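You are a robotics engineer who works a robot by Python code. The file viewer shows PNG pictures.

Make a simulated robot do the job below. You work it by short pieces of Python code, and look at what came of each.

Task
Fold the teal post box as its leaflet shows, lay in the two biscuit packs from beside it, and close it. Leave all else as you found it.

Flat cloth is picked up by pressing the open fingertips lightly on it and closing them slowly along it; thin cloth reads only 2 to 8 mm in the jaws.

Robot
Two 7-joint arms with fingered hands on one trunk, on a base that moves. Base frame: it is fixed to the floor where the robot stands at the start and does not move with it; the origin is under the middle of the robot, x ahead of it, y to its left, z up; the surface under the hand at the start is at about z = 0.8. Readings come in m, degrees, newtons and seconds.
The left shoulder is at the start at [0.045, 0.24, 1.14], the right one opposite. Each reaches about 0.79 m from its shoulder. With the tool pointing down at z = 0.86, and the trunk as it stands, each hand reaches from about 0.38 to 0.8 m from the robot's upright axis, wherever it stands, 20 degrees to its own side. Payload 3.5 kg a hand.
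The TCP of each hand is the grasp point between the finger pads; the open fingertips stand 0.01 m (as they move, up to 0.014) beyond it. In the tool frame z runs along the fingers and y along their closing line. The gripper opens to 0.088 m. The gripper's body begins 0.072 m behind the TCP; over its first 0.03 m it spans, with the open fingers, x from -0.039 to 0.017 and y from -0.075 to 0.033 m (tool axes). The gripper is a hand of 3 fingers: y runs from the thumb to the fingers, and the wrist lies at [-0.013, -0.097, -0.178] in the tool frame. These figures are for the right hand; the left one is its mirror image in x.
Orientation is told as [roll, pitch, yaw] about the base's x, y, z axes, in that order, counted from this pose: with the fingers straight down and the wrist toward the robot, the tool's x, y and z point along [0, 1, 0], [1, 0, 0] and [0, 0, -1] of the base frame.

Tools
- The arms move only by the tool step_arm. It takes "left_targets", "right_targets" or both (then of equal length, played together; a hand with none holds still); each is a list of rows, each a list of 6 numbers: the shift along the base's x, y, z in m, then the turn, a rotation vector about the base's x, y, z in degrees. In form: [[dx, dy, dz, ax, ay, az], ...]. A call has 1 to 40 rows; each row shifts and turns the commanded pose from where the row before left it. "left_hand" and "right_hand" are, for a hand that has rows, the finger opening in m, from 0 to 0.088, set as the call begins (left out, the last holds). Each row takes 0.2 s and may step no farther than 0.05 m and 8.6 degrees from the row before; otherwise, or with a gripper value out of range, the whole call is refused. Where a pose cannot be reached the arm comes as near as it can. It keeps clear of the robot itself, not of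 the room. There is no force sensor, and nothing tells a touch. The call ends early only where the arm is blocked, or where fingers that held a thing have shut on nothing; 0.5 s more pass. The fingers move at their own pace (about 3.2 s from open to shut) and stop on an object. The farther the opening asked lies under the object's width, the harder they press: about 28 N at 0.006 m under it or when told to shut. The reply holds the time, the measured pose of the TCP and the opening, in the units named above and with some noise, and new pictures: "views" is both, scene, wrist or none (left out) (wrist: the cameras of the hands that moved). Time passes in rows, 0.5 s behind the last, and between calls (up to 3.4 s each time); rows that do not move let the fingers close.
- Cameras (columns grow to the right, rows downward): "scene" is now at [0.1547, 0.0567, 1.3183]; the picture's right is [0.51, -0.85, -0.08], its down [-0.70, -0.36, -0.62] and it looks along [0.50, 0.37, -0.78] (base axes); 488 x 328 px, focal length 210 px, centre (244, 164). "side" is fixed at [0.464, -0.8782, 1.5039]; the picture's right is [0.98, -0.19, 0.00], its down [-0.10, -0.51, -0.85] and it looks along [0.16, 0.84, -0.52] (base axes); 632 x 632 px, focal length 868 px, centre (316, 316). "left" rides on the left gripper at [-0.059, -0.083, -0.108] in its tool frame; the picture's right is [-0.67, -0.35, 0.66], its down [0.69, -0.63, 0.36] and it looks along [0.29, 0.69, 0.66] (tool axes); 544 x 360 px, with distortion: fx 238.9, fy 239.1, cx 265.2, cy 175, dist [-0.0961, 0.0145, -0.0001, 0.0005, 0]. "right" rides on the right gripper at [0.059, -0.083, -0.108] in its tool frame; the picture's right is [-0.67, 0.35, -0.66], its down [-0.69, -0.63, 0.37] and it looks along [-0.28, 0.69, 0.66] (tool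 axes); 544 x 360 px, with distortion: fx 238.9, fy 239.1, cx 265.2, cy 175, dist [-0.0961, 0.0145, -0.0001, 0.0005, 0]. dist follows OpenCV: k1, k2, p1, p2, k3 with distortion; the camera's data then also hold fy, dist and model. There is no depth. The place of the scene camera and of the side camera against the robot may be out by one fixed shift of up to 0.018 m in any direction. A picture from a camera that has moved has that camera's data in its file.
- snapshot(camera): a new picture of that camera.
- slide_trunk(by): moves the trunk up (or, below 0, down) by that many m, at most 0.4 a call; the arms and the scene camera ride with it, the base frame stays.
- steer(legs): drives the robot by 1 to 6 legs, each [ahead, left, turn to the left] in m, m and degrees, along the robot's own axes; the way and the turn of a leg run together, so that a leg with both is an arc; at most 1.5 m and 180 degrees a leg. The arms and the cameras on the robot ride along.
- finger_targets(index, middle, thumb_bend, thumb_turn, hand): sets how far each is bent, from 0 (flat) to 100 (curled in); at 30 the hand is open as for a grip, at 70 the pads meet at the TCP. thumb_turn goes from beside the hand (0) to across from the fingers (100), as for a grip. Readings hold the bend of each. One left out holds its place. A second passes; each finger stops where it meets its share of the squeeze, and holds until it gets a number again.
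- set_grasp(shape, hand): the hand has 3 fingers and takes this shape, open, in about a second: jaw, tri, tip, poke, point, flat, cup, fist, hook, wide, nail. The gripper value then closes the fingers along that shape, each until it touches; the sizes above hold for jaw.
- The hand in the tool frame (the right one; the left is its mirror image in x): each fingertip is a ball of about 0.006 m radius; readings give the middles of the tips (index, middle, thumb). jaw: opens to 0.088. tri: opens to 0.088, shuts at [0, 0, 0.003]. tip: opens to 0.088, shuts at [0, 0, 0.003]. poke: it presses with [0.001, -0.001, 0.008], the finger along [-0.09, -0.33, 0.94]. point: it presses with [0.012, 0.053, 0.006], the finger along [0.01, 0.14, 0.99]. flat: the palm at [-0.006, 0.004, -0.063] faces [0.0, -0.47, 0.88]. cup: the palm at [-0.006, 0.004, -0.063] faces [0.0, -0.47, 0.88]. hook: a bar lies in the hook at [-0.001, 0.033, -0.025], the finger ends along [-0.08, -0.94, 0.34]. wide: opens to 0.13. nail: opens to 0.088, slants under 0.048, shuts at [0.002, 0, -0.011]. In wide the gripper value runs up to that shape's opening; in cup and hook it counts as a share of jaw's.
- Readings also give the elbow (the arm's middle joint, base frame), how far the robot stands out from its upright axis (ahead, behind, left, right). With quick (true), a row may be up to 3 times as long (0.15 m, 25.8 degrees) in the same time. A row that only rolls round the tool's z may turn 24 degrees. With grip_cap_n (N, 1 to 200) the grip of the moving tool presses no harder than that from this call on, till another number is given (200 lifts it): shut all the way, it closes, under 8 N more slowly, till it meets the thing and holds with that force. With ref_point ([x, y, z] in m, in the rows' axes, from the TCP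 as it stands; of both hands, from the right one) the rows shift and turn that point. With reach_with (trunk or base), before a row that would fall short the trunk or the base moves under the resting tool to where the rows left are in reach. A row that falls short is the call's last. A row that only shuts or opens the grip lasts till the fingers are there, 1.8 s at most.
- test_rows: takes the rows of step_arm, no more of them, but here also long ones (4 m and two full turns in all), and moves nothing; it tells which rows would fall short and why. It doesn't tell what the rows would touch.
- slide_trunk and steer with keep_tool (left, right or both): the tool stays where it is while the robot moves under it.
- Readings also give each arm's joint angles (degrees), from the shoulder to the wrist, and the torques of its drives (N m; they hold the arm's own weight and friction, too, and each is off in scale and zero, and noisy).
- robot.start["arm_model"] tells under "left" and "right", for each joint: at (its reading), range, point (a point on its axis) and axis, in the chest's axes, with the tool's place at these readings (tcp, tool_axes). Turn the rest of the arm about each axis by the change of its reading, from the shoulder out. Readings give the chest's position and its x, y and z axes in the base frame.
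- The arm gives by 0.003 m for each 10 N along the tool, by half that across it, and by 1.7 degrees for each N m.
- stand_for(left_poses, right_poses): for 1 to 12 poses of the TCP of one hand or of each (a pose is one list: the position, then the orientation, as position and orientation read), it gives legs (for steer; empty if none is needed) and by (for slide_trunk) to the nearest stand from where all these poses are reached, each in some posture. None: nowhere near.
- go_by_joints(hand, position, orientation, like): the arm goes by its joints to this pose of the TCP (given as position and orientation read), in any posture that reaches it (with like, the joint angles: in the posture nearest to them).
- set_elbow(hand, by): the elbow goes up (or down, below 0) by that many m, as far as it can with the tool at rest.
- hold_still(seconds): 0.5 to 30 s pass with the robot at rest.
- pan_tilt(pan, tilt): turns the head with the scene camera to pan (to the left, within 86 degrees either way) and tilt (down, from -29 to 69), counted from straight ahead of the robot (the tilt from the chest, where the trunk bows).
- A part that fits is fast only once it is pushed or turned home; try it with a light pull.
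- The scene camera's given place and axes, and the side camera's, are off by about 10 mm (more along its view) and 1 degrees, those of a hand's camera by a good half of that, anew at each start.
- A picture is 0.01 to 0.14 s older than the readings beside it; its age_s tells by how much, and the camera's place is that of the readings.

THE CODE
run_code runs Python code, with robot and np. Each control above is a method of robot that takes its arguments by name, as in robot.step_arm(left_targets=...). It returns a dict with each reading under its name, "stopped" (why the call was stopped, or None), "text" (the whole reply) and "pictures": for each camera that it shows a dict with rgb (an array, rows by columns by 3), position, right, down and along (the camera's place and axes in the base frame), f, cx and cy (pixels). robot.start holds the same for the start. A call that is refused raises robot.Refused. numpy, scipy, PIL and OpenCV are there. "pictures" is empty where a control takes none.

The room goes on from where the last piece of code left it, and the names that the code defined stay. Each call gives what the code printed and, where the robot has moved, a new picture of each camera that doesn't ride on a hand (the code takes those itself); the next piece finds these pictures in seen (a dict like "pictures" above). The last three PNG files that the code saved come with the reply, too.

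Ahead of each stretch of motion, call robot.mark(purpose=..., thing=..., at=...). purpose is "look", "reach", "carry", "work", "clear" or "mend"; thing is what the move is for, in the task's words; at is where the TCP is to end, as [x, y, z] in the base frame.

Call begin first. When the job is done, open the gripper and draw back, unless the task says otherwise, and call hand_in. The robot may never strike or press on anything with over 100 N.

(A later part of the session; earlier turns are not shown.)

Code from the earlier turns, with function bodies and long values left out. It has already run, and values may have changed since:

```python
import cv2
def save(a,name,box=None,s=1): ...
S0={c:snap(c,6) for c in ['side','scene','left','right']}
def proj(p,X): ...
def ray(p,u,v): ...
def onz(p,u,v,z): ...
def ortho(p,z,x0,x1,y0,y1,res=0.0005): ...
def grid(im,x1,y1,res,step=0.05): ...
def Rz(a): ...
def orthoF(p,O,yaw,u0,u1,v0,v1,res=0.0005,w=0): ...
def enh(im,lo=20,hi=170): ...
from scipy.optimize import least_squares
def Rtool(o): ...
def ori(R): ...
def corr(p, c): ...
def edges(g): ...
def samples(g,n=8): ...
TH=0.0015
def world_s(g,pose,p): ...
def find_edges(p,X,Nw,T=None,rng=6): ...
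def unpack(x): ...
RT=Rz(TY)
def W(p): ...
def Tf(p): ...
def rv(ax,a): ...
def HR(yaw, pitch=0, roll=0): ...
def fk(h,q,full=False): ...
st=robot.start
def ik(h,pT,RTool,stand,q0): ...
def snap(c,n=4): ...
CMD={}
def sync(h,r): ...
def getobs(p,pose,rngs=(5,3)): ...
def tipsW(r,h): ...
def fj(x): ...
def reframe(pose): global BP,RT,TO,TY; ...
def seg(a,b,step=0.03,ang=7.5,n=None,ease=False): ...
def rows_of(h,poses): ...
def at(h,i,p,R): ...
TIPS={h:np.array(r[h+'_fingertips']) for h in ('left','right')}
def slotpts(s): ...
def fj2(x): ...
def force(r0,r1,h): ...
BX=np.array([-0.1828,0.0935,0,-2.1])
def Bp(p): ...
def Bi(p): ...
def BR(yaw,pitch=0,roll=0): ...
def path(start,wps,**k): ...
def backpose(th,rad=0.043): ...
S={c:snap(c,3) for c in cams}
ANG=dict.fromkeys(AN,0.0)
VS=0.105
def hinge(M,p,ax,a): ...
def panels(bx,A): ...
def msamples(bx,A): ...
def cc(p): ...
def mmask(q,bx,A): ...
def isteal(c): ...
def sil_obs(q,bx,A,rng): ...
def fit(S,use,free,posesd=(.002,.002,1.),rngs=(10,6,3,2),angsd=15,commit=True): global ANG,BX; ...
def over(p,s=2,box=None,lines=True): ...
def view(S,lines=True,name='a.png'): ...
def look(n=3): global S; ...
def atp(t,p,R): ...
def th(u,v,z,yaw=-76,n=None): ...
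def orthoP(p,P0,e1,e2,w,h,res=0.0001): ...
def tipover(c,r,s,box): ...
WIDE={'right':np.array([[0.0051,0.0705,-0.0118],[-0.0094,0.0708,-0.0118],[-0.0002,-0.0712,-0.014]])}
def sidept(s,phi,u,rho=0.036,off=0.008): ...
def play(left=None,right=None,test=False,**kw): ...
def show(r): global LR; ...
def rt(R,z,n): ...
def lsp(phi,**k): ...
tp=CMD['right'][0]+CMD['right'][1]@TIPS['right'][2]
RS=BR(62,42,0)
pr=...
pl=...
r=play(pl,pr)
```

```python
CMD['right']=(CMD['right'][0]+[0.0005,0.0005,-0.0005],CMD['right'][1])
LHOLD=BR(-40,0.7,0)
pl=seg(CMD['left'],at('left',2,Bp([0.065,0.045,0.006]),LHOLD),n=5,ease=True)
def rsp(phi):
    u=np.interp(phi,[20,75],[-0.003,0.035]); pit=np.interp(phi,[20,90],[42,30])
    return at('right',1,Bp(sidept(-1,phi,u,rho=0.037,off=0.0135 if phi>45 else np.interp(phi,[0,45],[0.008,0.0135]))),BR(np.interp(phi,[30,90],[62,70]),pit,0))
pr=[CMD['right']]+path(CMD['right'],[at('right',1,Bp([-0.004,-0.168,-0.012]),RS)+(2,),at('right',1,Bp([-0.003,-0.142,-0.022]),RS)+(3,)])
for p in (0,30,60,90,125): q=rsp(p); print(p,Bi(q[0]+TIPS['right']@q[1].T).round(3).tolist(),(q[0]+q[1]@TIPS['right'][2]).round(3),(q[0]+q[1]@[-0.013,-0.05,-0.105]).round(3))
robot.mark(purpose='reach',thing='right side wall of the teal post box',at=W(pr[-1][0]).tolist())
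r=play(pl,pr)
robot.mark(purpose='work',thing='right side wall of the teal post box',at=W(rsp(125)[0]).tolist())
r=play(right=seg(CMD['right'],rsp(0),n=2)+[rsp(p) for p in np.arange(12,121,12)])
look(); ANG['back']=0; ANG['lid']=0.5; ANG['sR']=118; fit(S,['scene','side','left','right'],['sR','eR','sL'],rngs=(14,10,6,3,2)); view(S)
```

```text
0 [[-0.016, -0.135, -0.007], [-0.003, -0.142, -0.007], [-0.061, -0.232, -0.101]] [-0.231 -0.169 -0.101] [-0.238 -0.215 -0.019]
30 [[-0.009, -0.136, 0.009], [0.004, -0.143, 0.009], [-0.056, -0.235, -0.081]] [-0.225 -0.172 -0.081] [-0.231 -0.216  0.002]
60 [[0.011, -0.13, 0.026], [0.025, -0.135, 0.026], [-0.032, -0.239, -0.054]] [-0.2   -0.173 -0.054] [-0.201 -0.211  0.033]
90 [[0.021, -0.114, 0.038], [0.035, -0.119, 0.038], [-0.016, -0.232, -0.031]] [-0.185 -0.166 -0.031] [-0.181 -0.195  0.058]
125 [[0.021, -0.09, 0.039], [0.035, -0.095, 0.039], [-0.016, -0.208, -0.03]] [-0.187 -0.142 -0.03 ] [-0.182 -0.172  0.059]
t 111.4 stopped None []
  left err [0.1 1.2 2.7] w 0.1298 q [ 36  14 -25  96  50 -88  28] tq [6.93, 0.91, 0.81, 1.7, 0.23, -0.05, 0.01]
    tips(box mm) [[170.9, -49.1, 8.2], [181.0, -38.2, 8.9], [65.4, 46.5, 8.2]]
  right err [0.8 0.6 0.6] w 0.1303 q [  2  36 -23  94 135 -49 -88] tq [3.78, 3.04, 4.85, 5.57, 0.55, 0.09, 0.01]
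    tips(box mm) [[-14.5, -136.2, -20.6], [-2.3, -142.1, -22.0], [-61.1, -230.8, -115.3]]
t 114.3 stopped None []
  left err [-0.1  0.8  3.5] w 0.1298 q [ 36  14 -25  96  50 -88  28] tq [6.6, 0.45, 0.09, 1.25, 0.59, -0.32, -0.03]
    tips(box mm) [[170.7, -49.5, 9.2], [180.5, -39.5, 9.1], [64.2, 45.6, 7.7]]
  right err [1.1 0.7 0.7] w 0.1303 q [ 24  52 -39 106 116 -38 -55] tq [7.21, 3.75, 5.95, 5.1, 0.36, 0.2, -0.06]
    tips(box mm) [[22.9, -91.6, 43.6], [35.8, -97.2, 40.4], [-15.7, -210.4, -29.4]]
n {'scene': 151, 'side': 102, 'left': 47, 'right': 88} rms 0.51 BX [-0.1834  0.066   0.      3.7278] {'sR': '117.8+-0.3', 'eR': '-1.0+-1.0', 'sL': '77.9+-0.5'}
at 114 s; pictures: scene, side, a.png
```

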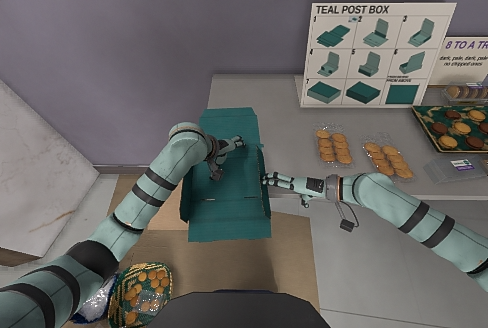

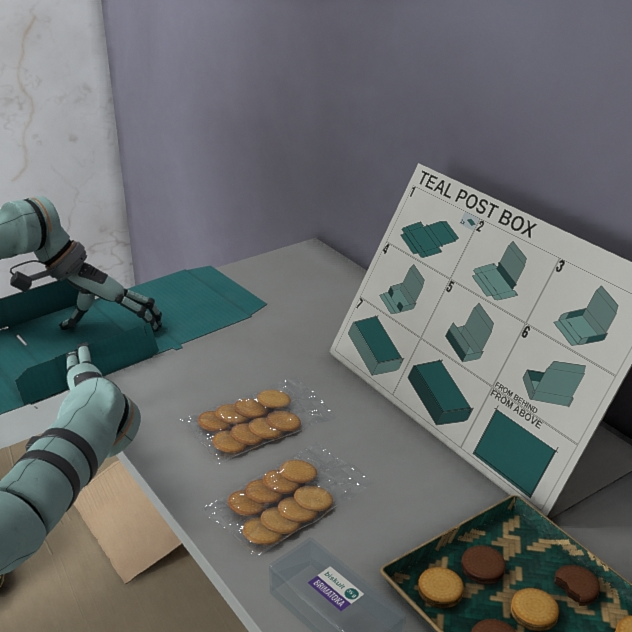

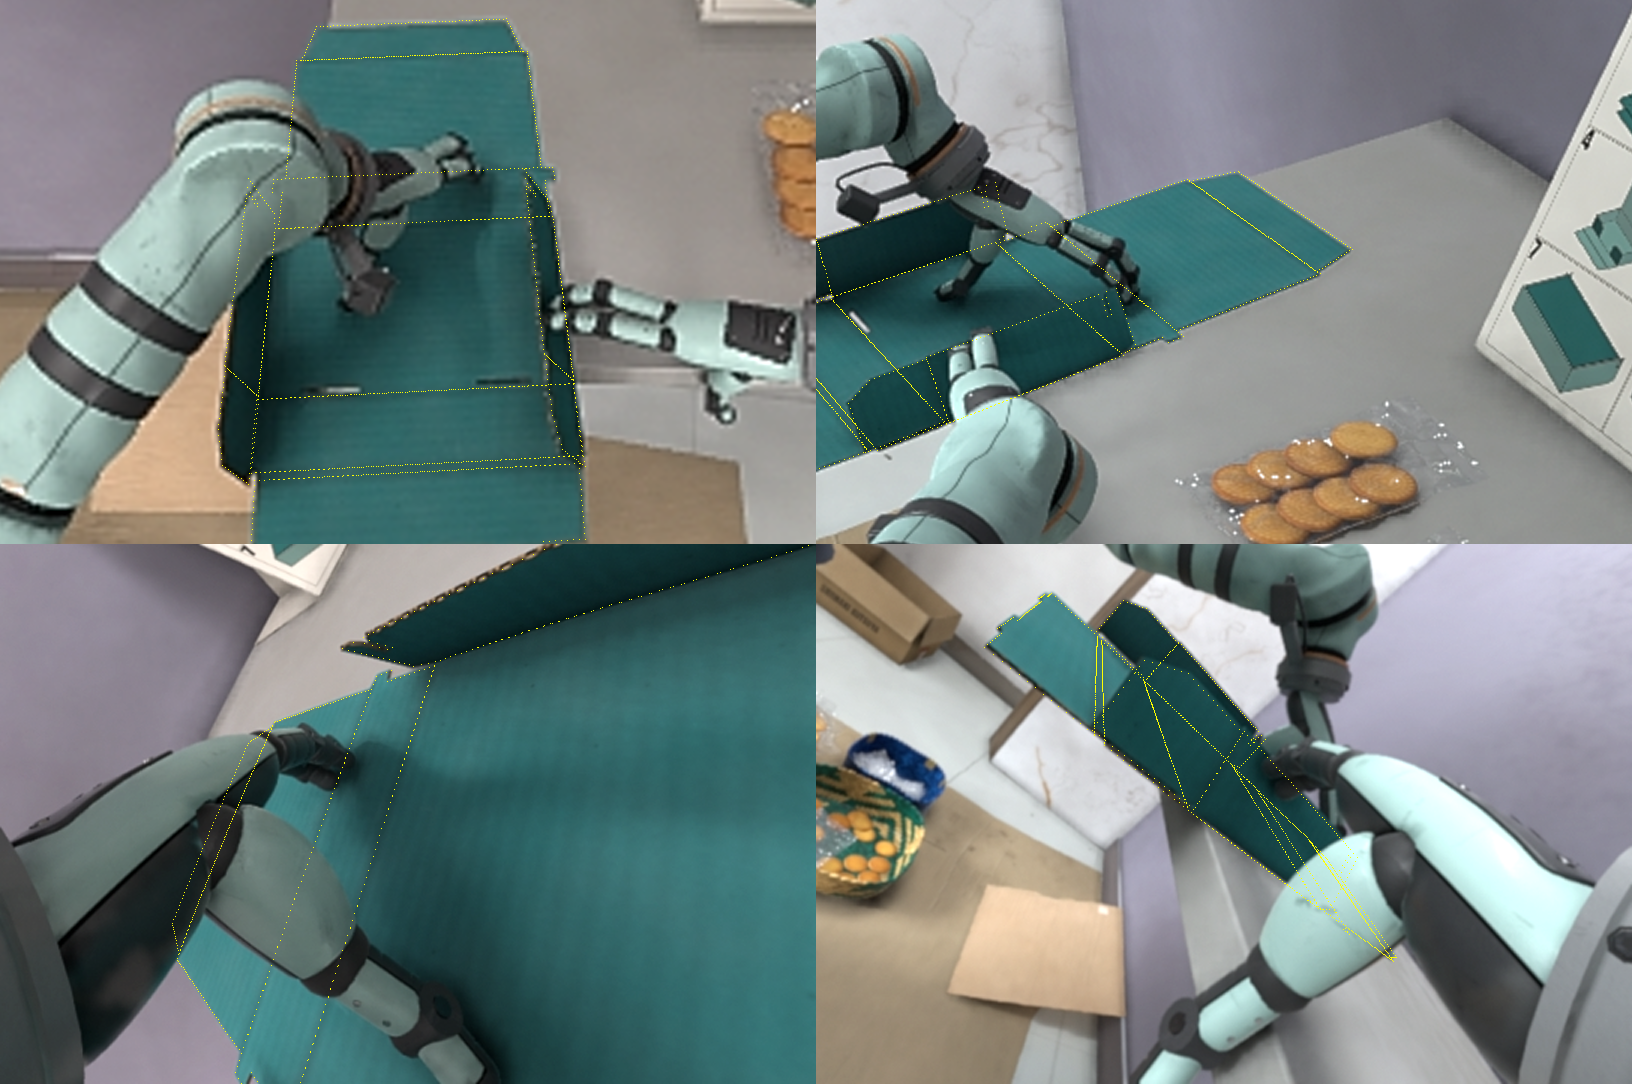

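```python
def rsp2(phi,rho=0.033,u=0.035): return at('right',1,Bp(sidept(-1,phi,u,rho=rho,off=0.0115)),BR(70,30,0))
r=play(right=[rsp2(126),rsp2(131),rsp2(135)])
look(); ANG['sR']=133; fit(S,['scene','side','left','right'],['sR','eR'])
r=robot.hold_still(seconds=6); show(r)
look(); fit(S,['scene','side','left','right'],['sR','eR'])
```

```text
t 115.4 stopped None []
  left err [0.  0.7 3.4] w 0.1301 q [ 36  14 -25  96  50 -88  28] tq [6.83, 0.64, 0.28, 1.19, 0.59, -0.44, -0.01]
    tips(box mm) [[170.2, -48.8, 9.1], [178.8, -38.3, 10.4], [63.9, 46.5, 7.6]]
  right err [ 0.4 -0.9  0.9] w 0.1303 q [ 24  50 -40 105 115 -38 -56] tq [6.33, 3.07, 5.39, 3.55, -0.01, 0.08, -0.06]
    tips(box mm) [[21.1, -86.8, 34.0], [35.1, -90.5, 33.4], [-16.6, -203.4, -36.7]]
n {'scene': 146, 'side': 102, 'left': 39, 'right': 87} rms 0.5 BX [-0.183   0.0659  0.      3.7916] {'sR': '131.6+-0.3', 'eR': '1.6+-0.9'}
t 121.5 stopped None []
  left err [-0.2  0.4  3.6] w 0.1294 q [ 36  14 -25  96  50 -88  28] tq [7.05, 0.91, 0.71, 0.82, 0.31, -0.32, 0.11]
    tips(box mm) [[169.5, -49.3, 9.3], [177.9, -39.2, 9.5], [63.4, 46.3, 7.8]]
  right err [ 0.2 -1.   0.5] w 0.1289 q [ 24  50 -40 105 115 -38 -56] tq [7.6, 2.65, 5.65, 4.88, 0.33, 0.18, -0.02]
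    tips(box mm) [[20.8, -85.5, 32.8], [34.5, -90.6, 33.1], [-17.5, -203.3, -37.2]]
n {'scene': 147, 'side': 102, 'left': 42, 'right': 89} rms 0.52 BX [-0.183   0.0659  0.      3.7656] {'sR': '131.7+-0.3', 'eR': '6.1+-0.8'}
at 121 s; pictures: scene, side
```

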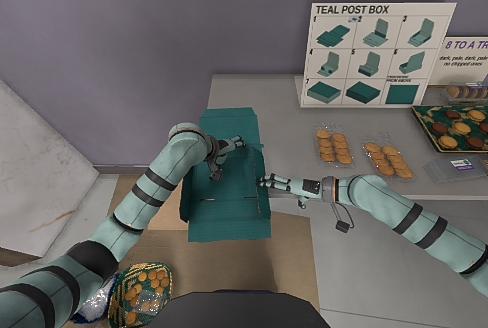

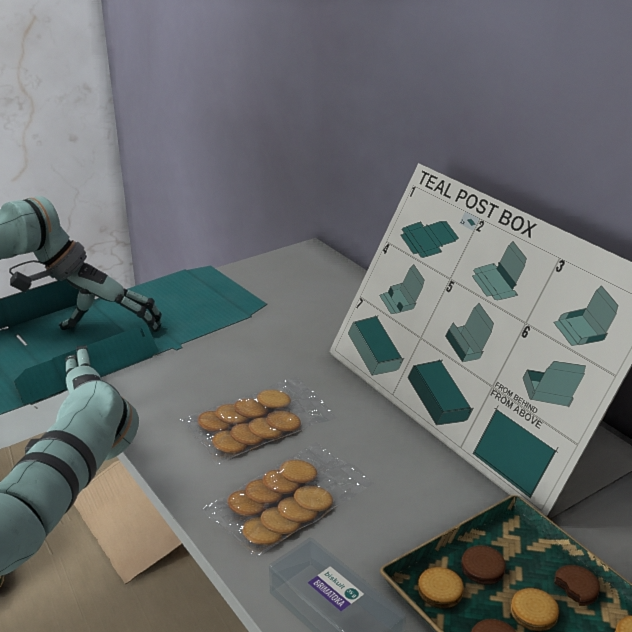

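```python
pr=[rsp2(120),rsp2(104),rsp2(90),rsp2(78,u=0.03),rsp2(64,u=0.02),rsp2(46,u=0.0)]
robot.mark(purpose='clear',thing='right side wall of the teal post box',at=W(pr[-1][0]).tolist())
r=play(right=pr)
look(); ANG['sR']=70; ANG['eR']=2; fit(S,['scene','side','left','right'],['sR','eR','sL'],rngs=(14,10,6,3,2)); view(S)
```

```text
t 123.3 stopped None []
  left err [-0.3  0.3  3.5] w 0.1298 q [ 36  14 -25  96  50 -88  28] tq [6.67, 1.53, 0.85, 1.59, 0.19, -0.39, 0.07]
    tips(box mm) [[169.3, -49.4, 9.5], [177.8, -39.3, 9.6], [65.0, 46.8, 7.6]]
  right err [-0.6 -0.7 -0.5] w 0.1299 q [ 14  54 -34 106 124 -42 -67] tq [6.4, 4.57, 5.89, 3.97, 0.42, 0.16, -0.03]
    tips(box mm) [[-14.4, -131.4, 15.7], [-0.8, -136.5, 16.0], [-52.6, -249.6, -53.6]]
n {'scene': 125, 'side': 82, 'left': 46, 'right': 68} rms 0.54 BX [-0.184   0.0653  0.      3.7418] {'sR': '76.7+-0.6', 'eR': '0.5+-0.6', 'sL': '77.9+-0.6'}
at 123 s; pictures: scene, side, a.png
```

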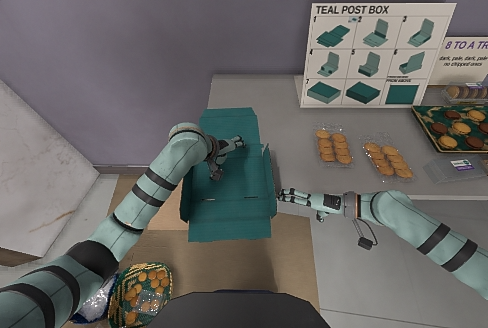

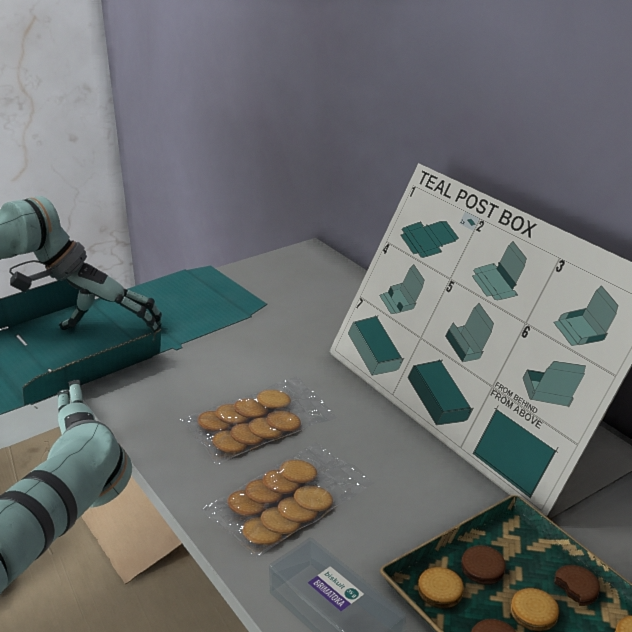

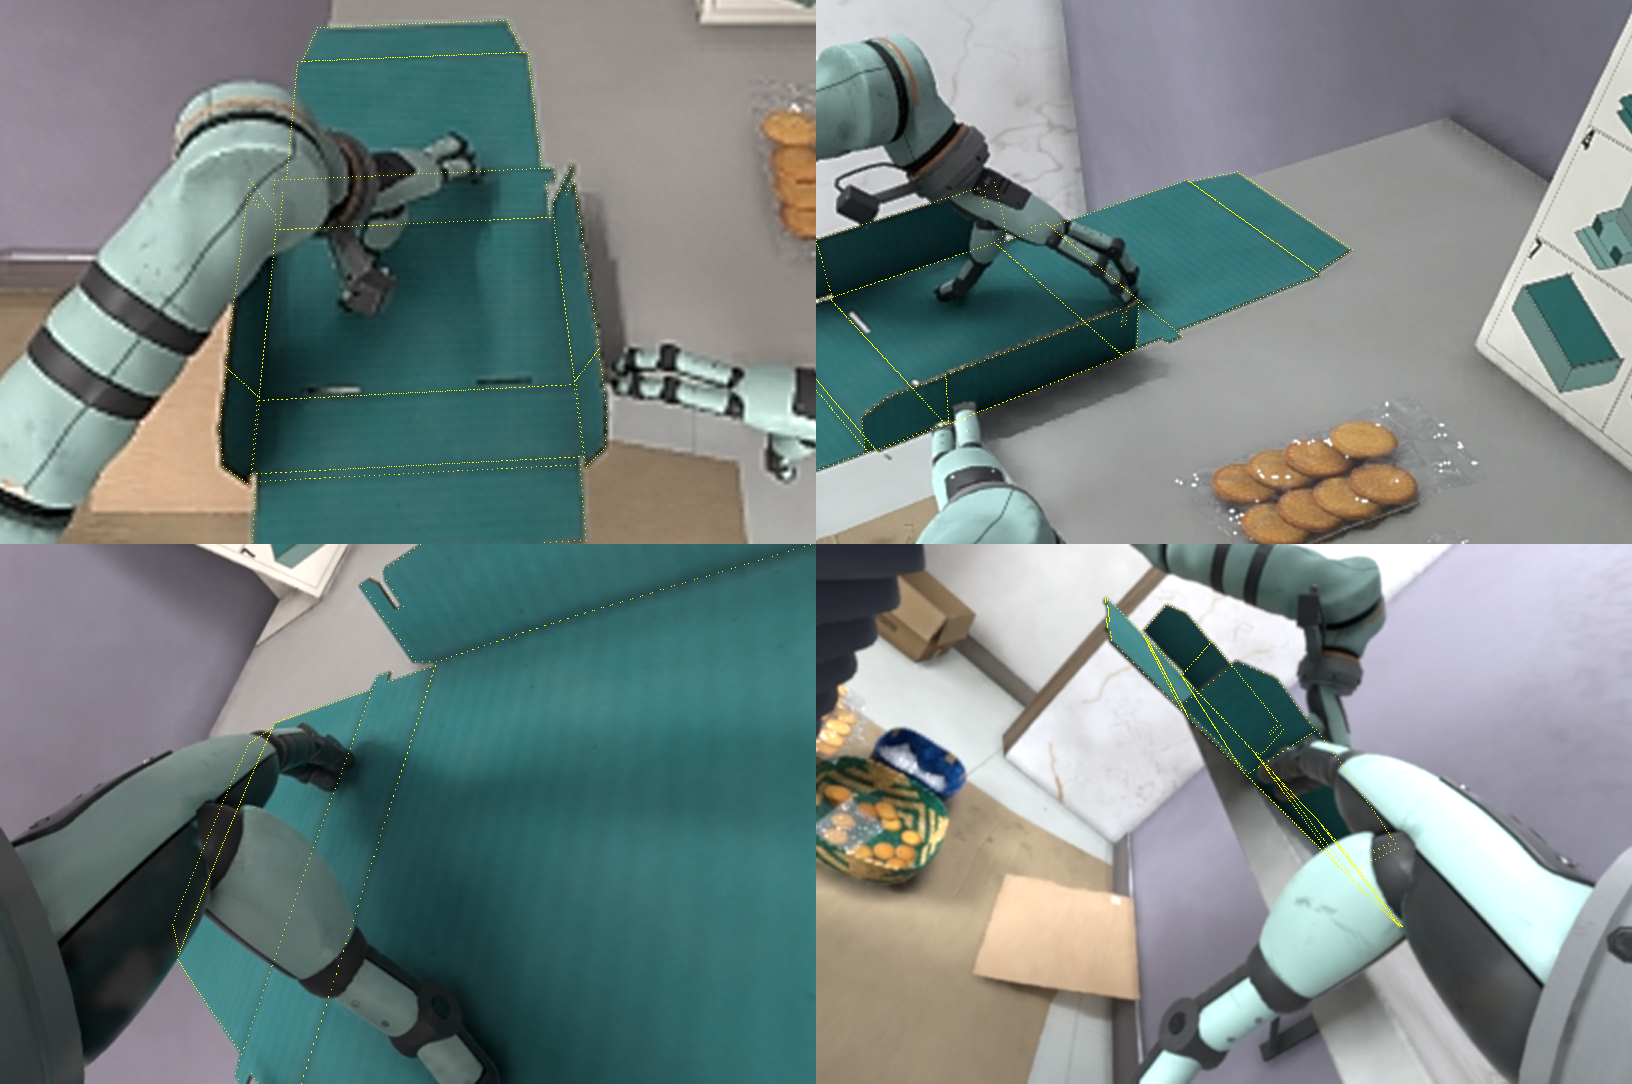

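```python
def earpose(h,s,theta,phi,R,rho=0.046,hh=0.014,off=0.0075):
    t=np.radians(theta); f=np.radians(phi)
    eh=np.array([0,s*np.cos(f),np.sin(f)]); ni=np.array([0,-s*np.sin(f),np.cos(f)]); U=np.array([1.,0,0])
    e=-np.cos(t)*U+np.sin(t)*ni; p=np.sin(t)*U+np.cos(t)*ni
    tb=TIPS[h][:2]@(Rz(BX[3]).T@R).T; c=tb.mean(0); d=(tb-c)@p; w=np.exp(d/0.002); w/=w.sum()
    X=np.array([0,s*VS,TH/2])+hh*eh+(rho-((tb-c)@e)@w)*e-(off+d.max())*p
    return (Bp(X-c),R)
RE=BR(40,0,0)
pr=path(CMD['right'],[earpose('right',-1,-14,77,RE)+(6,)])+[earpose('right',-1,t,np.interp(t,[90,130],[77,72]),RE) for t in (0,14,28,42,56,70,84,98,110,120,126)]
robot.mark(purpose='work',thing='right ear of the teal post box',at=W(pr[-1][0]).tolist())
r=play(right=pr)
look(); ANG['sR']=72; ANG['eR']=124; fit(S,['scene','side','left','right'],['sR','eR'],rngs=(14,10,6,3,2)); view(S)
```

```text
t 127.2 stopped None []
  left err [-0.3  0.8  3.7] w 0.1295 q [ 36  14 -25  96  50 -88  28] tq [7.01, 0.93, 0.86, 1.1, 0.23, -0.41, 0.06]
    tips(box mm) [[170.3, -48.5, 9.3], [178.8, -38.4, 9.4], [63.7, 46.5, 8.4]]
  right err [-0.3 -0.8  1.5] w 0.129 q [ 28  40 -43 131  56 -90  52] tq [7.05, 1.65, 5.19, 4.39, -0.37, 0.15, -0.05]
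    tips(box mm) [[11.3, -59.6, 29.5], [19.8, -70.7, 29.5], [-94.7, -154.4, 31.1]]
n {'scene': 122, 'side': 74, 'left': 47, 'right': 61} rms 0.51 BX [-0.1844  0.0653  0.      3.8494] {'sR': '77.6+-0.5', 'eR': '124.0+-15.0'}
at 127 s; pictures: scene, side, a.png
```

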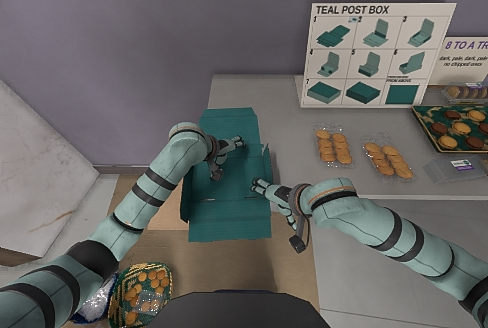

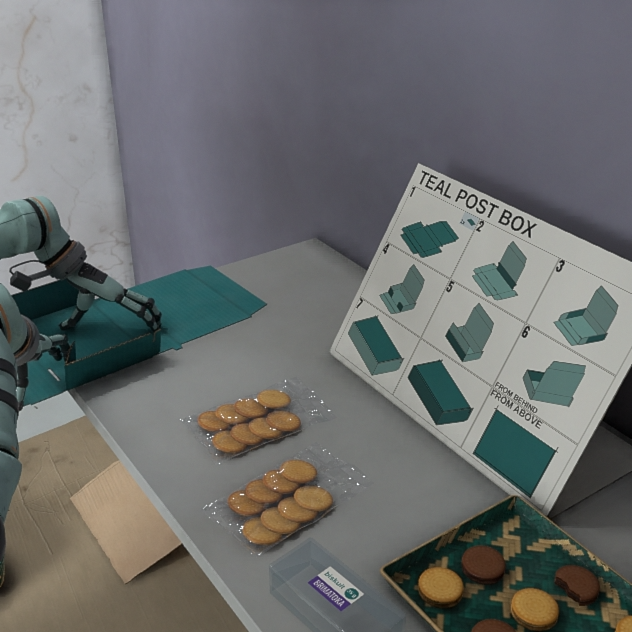

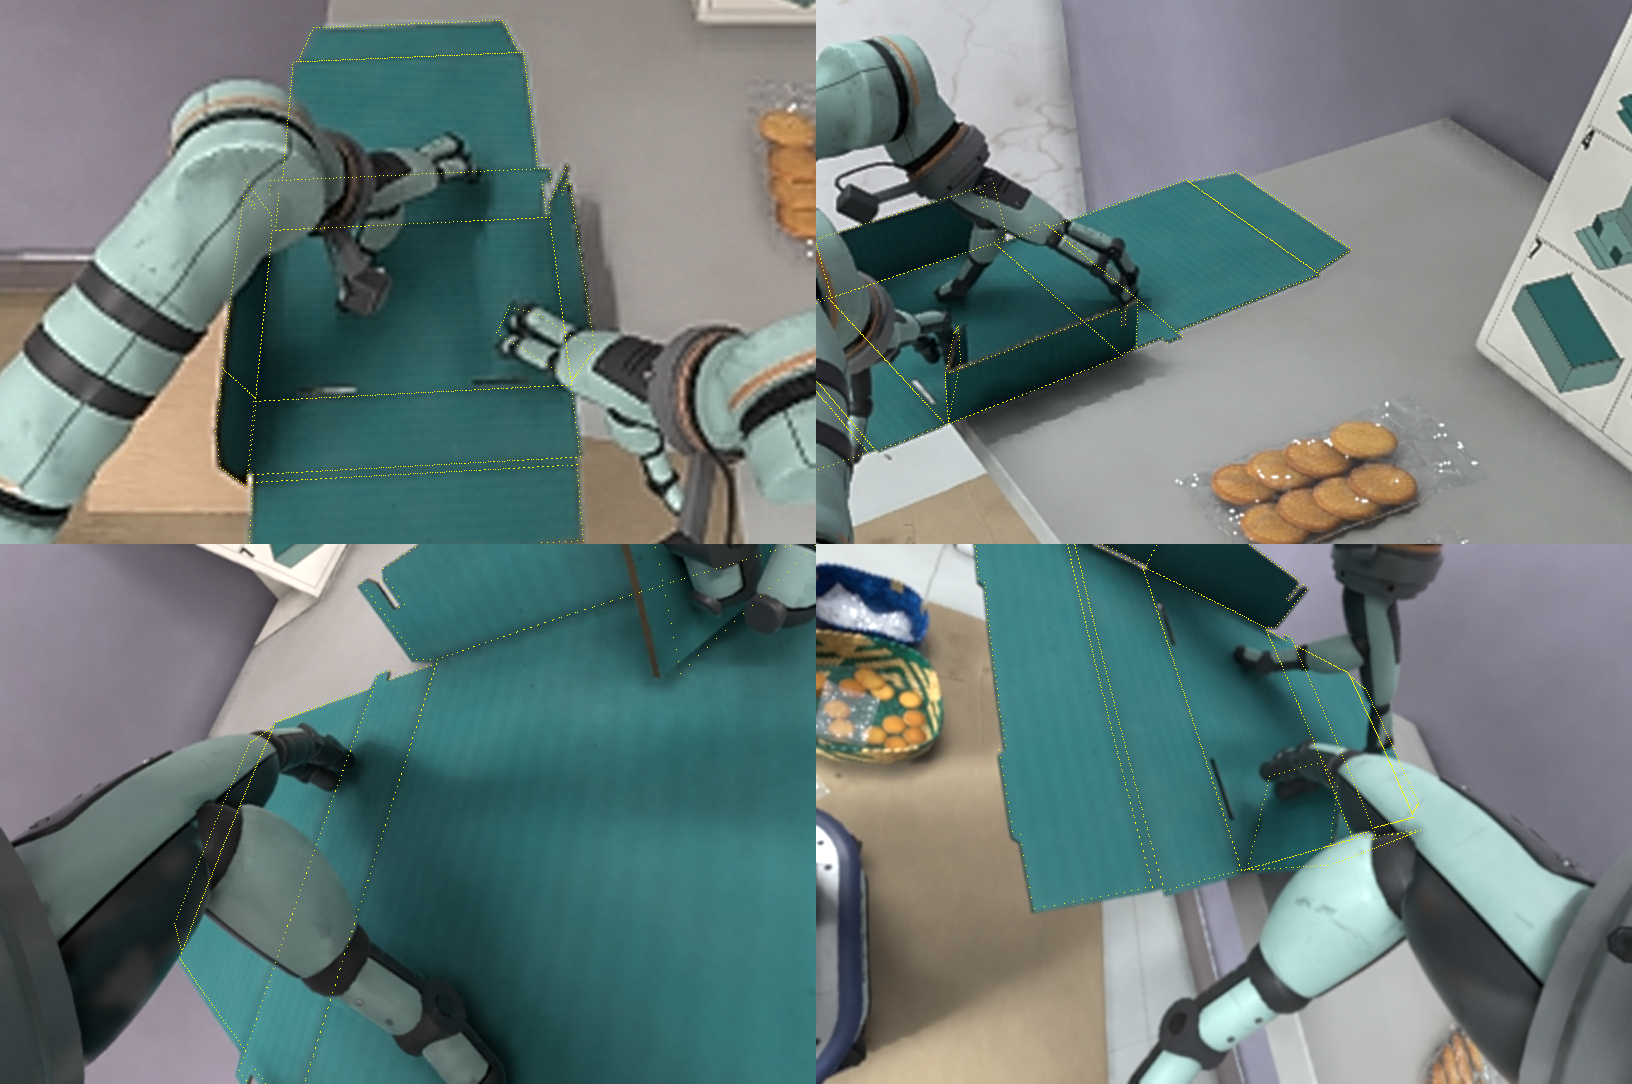

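```python
def fitpt(c,panel,idx,uv,key):
    q=cc(S[c])
    def f(x):
        A=dict(ANG); A[key]=x[0]; return (proj(q,W(panels(BX,A)[panel][0][idx]))-np.array(uv)).ravel()
    z=least_squares(f,[ANG[key]]); ANG[key]=z.x[0]; print(key,z.x.round(1),z.fun.round(1))
fitpt('left','eR',1,(656/1.5,(677-544)/1.5),'eR')
r=play(right=[earpose('right',-1,t,73,RE) for t in (132,137)])
r=robot.hold_still(seconds=4)
look(); ANG['eR']=140; fit(S,['scene','side','left','right'],['sR']); view(S)
```

```text
eR [129.9] [ 1.9 -6.1]
t 128.1 stopped None []
  left err [-0.3  0.6  3.2] w 0.1299 q [ 36  14 -25  96  50 -88  28] tq [7.53, 1.65, 0.73, 1.26, 0.29, -0.42, 0.1]
    tips(box mm) [[170.6, -49.0, 8.9], [180.0, -37.8, 9.5], [64.3, 46.0, 8.4]]
  right err [ 1.5 -1.3  0.9] w 0.129 q [ 29  40 -43 130  57 -89  50] tq [7.28, 2.19, 5.44, 4.58, -0.27, 0.15, 0.01]
    tips(box mm) [[20.7, -64.4, 27.2], [29.2, -75.6, 27.2], [-85.5, -159.0, 28.8]]
n {'scene': 124, 'side': 70, 'left': 47, 'right': 61} rms 0.55 BX [-0.1841  0.0651  0.      3.8754] {'sR': '75.9+-0.5'}
at 132 s; pictures: scene, side, a.png
```

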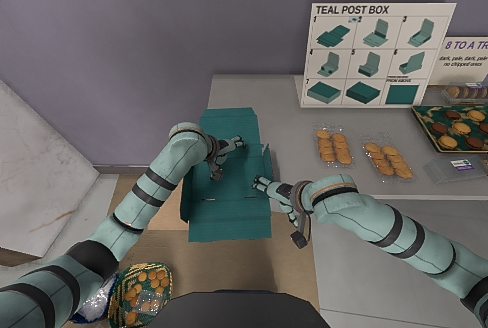

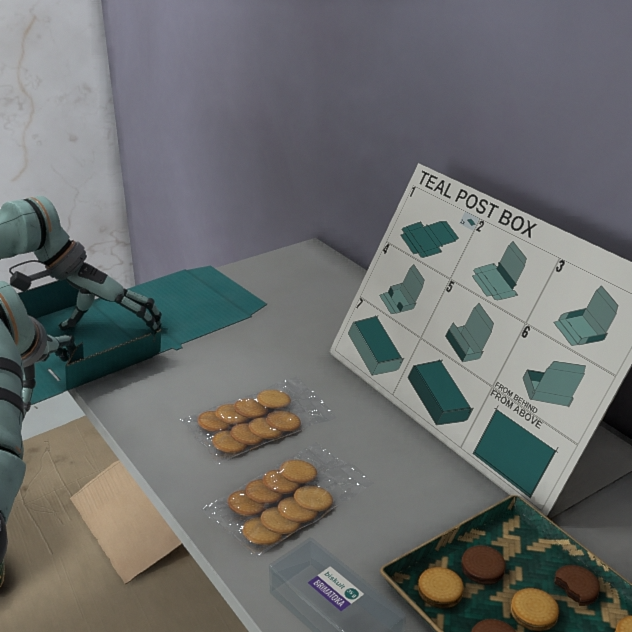

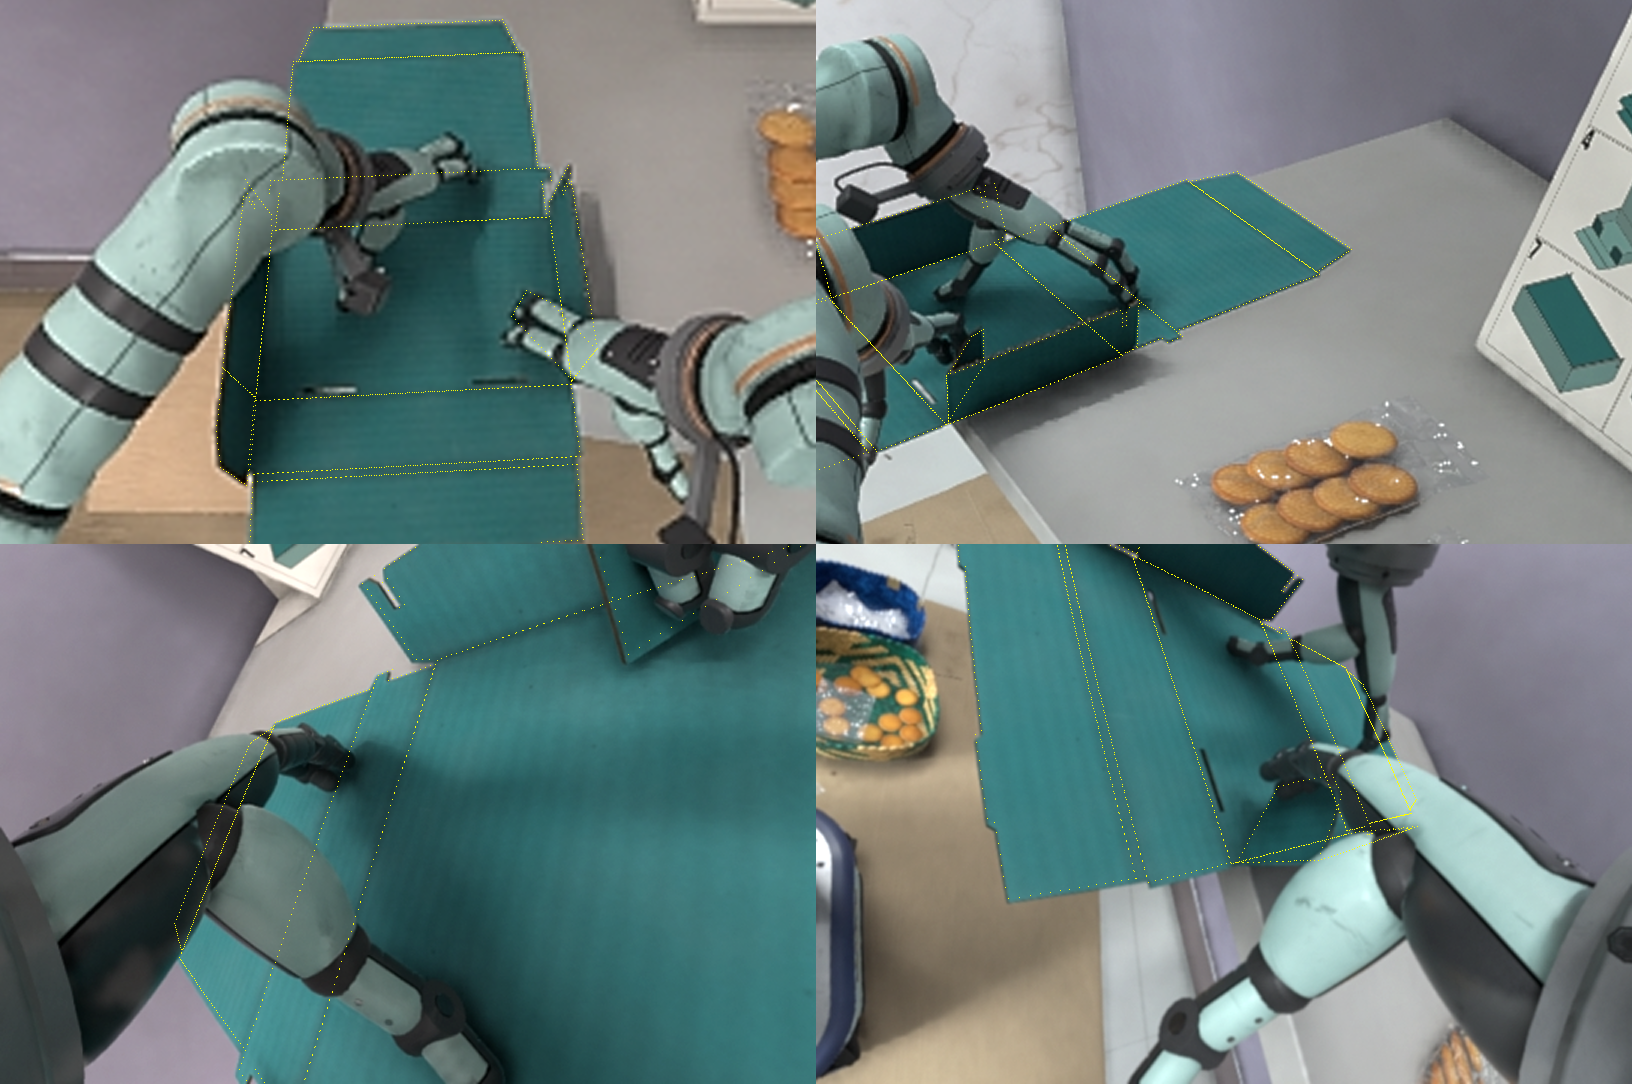

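```python
pr=[earpose('right',-1,t,75,RE) for t in (122,102,84,68,58)]
robot.mark(purpose='clear',thing='right ear of the teal post box',at=W(pr[-1][0]).tolist())
r=play(right=pr)
look(); ANG['eR']=82; fit(S,['scene','side','left','right'],['sR']); view(S)
save(over(S['right'],4,(200,80,480,260)),'b.png')
```

```text
t 133.6 stopped None []
  left err [-0.3  0.8  3.4] w 0.13 q [ 36  14 -25  96  50 -88  28] tq [7.28, 1.41, 0.81, 1.42, 0.36, -0.4, 0.14]
    tips(box mm) [[170.3, -48.6, 9.2], [179.4, -37.9, 8.9], [64.3, 45.3, 8.7]]
  right err [-0.8  0.2  1.5] w 0.129 q [ 22  42 -45 140  51 -92  54] tq [5.83, 1.4, 4.72, 4.56, -0.09, 0.11, -0.05]
    tips(box mm) [[-39.0, -66.3, 25.4], [-30.5, -77.5, 25.4], [-145.4, -160.7, 27.0]]
n {'scene': 128, 'side': 78, 'left': 46, 'right': 67} rms 0.57 BX [-0.1843  0.0642  0.      3.8918] {'sR': '75.5+-0.6'}
at 134 s; pictures: scene, side, a.png, b.png
```

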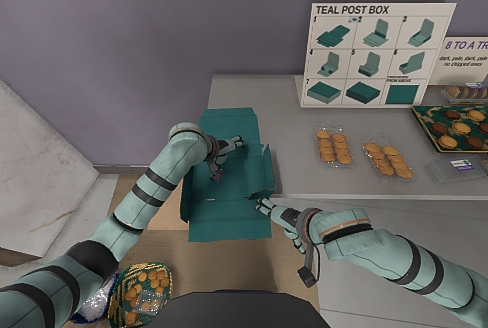

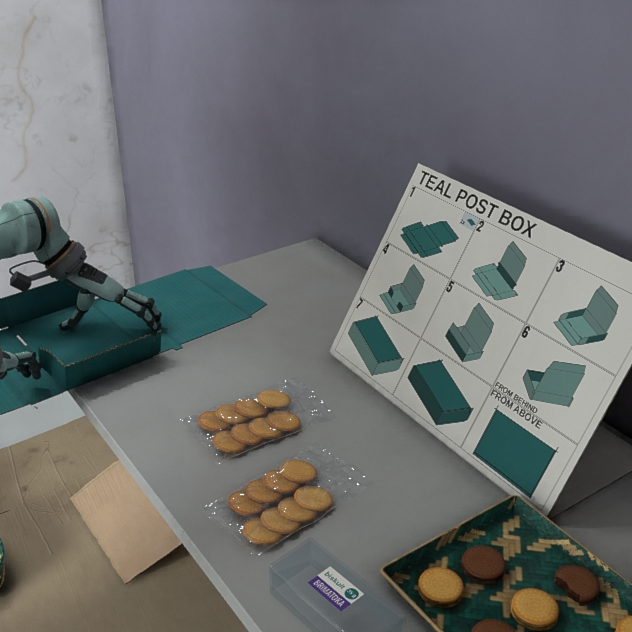

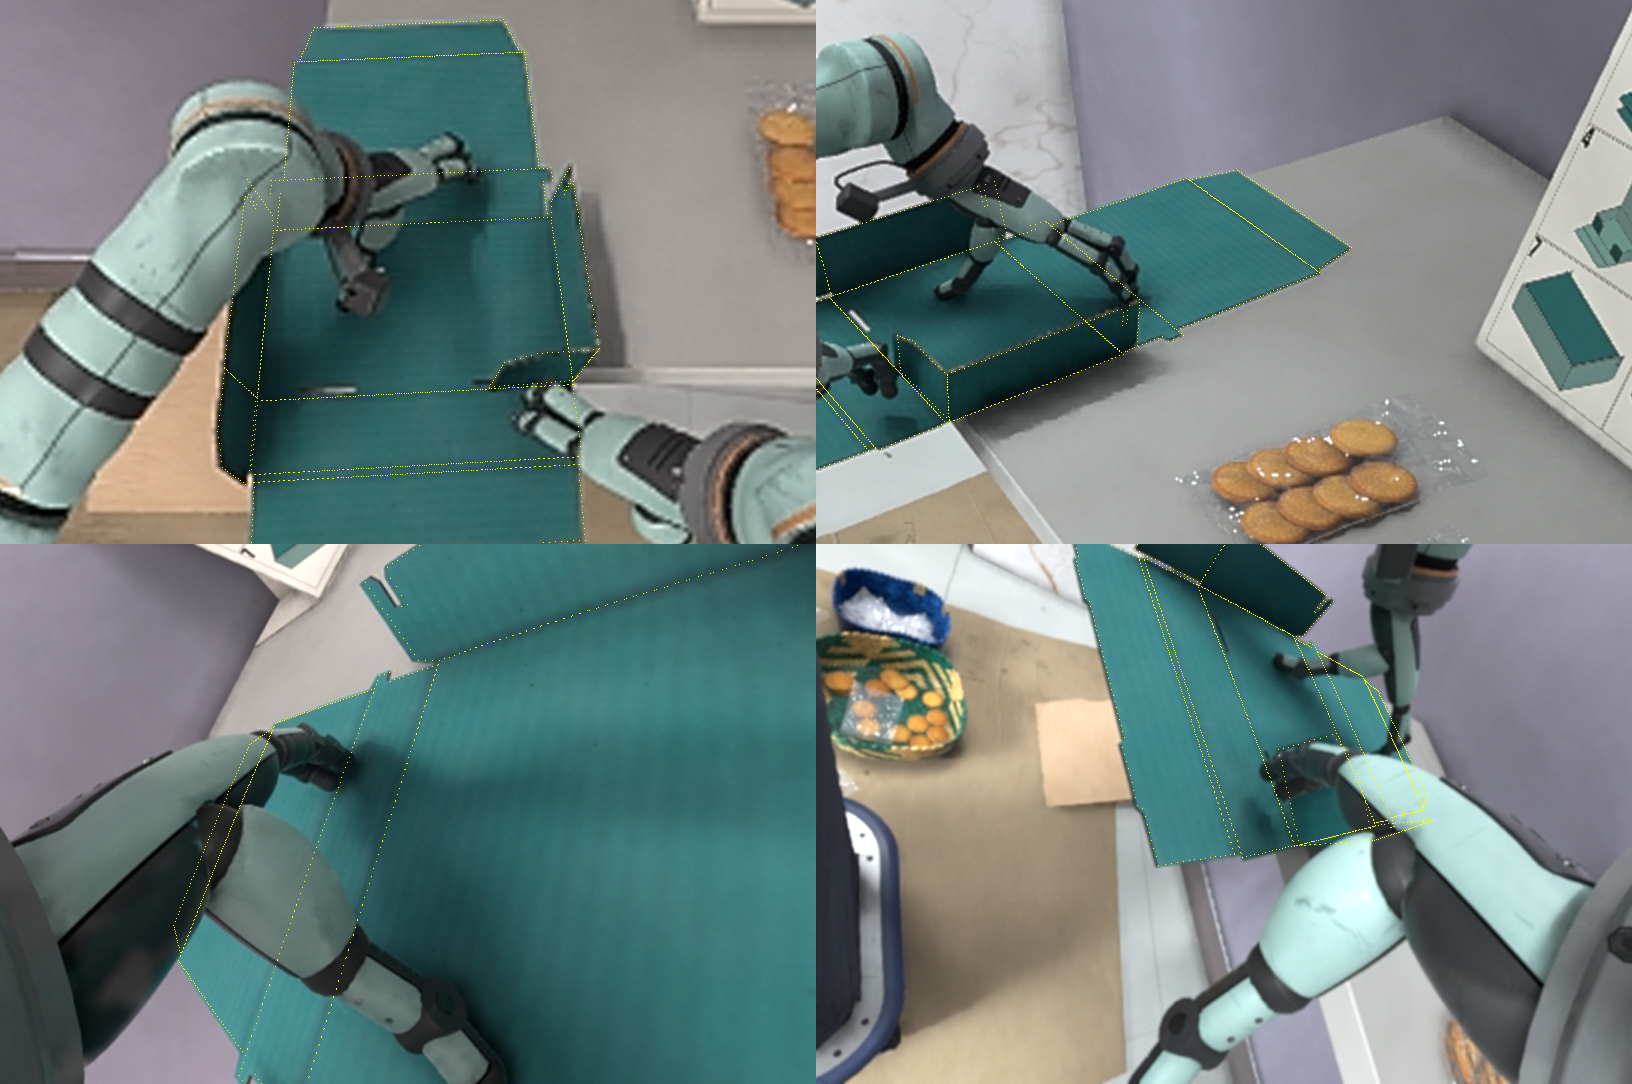

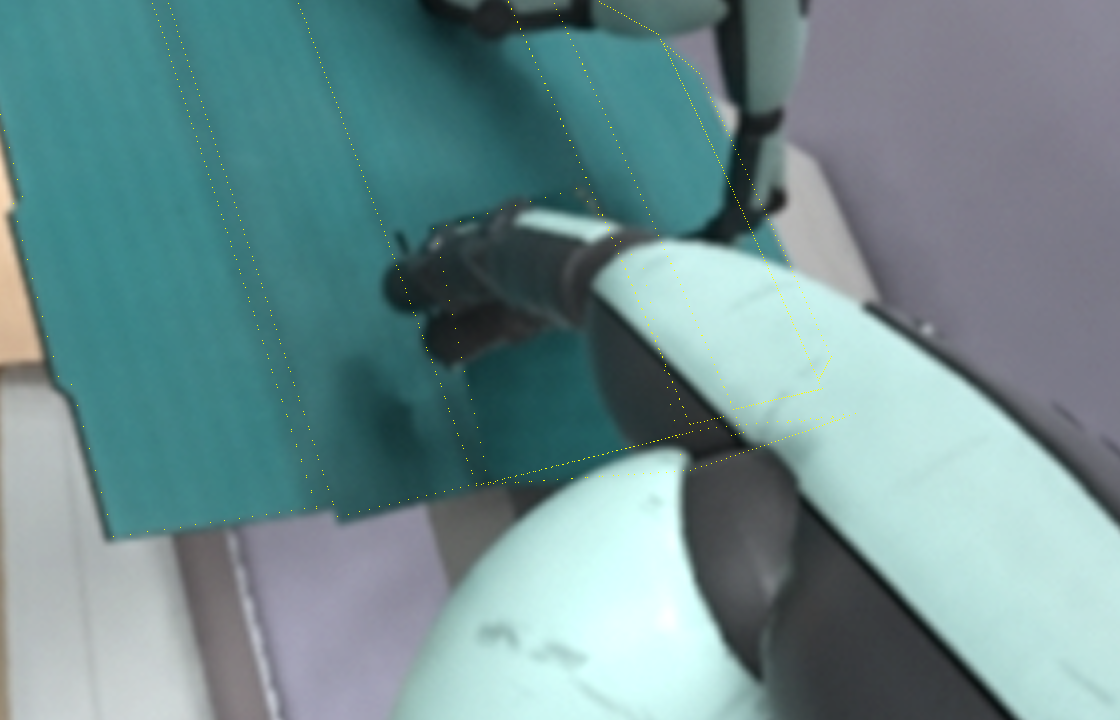

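```python
ANG['eR']=83
def handortho(p,r,h,x=0.0):
    R=RT.T@Rtool(r[h+'_orientation']); P0=Tf(r[h+'_position'])
    im=orthoP(p,P0+R@[x,-0.17,-0.24],R[:,1],R[:,2],0.27,0.27,0.00033)
    for y in np.arange(-0.16,0.101,0.02):
        for z in np.arange(-0.24,0.021,0.02):
            cv2.circle(im,(int((y+0.17)/0.00033),int((z+0.24)/0.00033)),2,(255,255,0),-1)
        cv2.putText(im,'%d'%round(y*1000),(int((y+0.17)/0.00033)-12,812),0,0.4,(255,255,0),1)
    for z in np.arange(-0.22,0.021,0.02): cv2.putText(im,'%d'%round(z*1000),(0,int((z+0.24)/0.00033)-4),0,0.4,(255,255,0),1)
    return im[:818,:818]
save(np.hstack([handortho(S['side'],r,'left'),handortho(S0['side'],st,'right')]),'a.png')
```

```text
at 134 s; pictures: a.png
```

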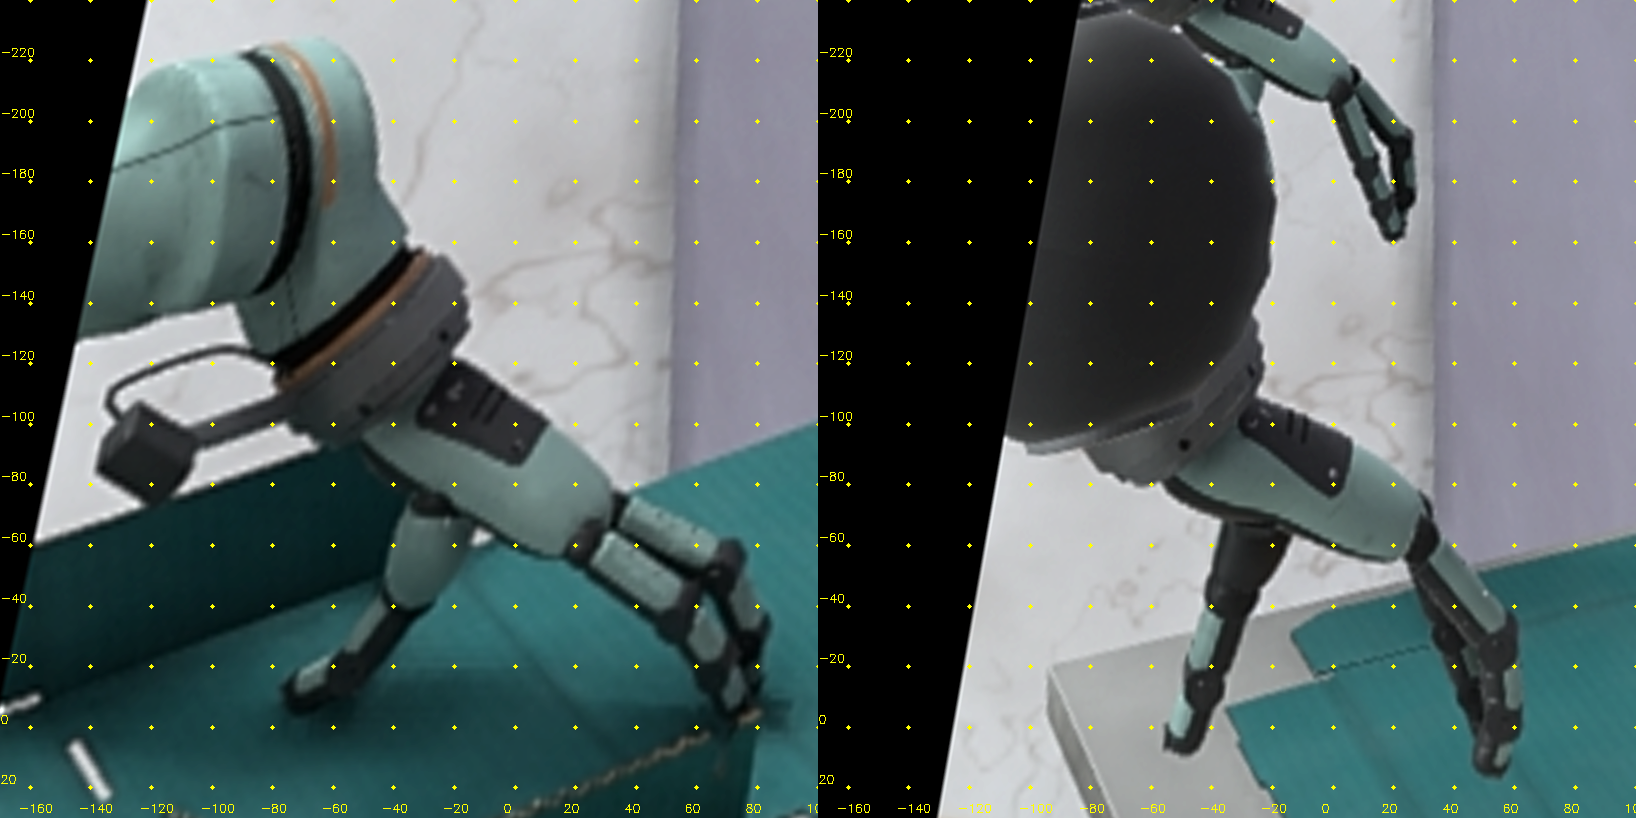

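```python
LE=BR(-40,0,0); RHOLD=BR(84,-4,0)
pl=path(CMD['left'],[at('left',0,Bp([0.166,-0.045,0.035]),LE)+(2,),at('left',0,Bp([0.15,-0.03,0.072]),LE)+(2,),at('left',0,Bp([-0.03,0.12,0.075]),LE)+(7,),at('left',0,Bp([-0.047,0.135,0.05]),LE)+(2,),at('left',0,Bp([-0.047,0.132,0.014]),LE)+(3,)])
pr=path(CMD['right'],[at('right',1,Bp([-0.035,-0.085,0.06]),BR(46,0,0))+(3,),at('right',1,Bp([-0.015,-0.085,0.088]),BR(58,-2,0))+(3,),at('right',1,Bp([0.085,-0.036,0.07]),BR(82,-4,0))+(5,),at('right',1,Bp([0.10,-0.028,0.035]),RHOLD)+(2,),at('right',1,Bp([0.10,-0.028,0.0135]),RHOLD)+(2,),at('right',1,Bp([0.10,-0.028,0.005]),RHOLD)+(2,)])
robot.mark(purpose='reach',thing='left ear of the teal post box',at=W(pl[-1][0]).tolist())
r=play(pl,pr)
look(); fit(S,['scene','side','left','right'],['sR','sL','back','eL']); view(S)
```

```text
17 rows: left hand would fall short: row 10, 11 (row 10: joint 4 at its end (1 is at the shoulder); short by 0.009 m and 0.0 degrees; another posture of the arm reaches the last pose; with reach_with the robot looks for a place from which the rows are in reach)
Traceback (most recent call last):
  File "code52", line 6, in <module>
    r=play(pl,pr)
  File "code38", line 10, in play
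    raise RuntimeError('not in reach')
RuntimeError: not in reach
at 134 s; pictures: scene, side
```

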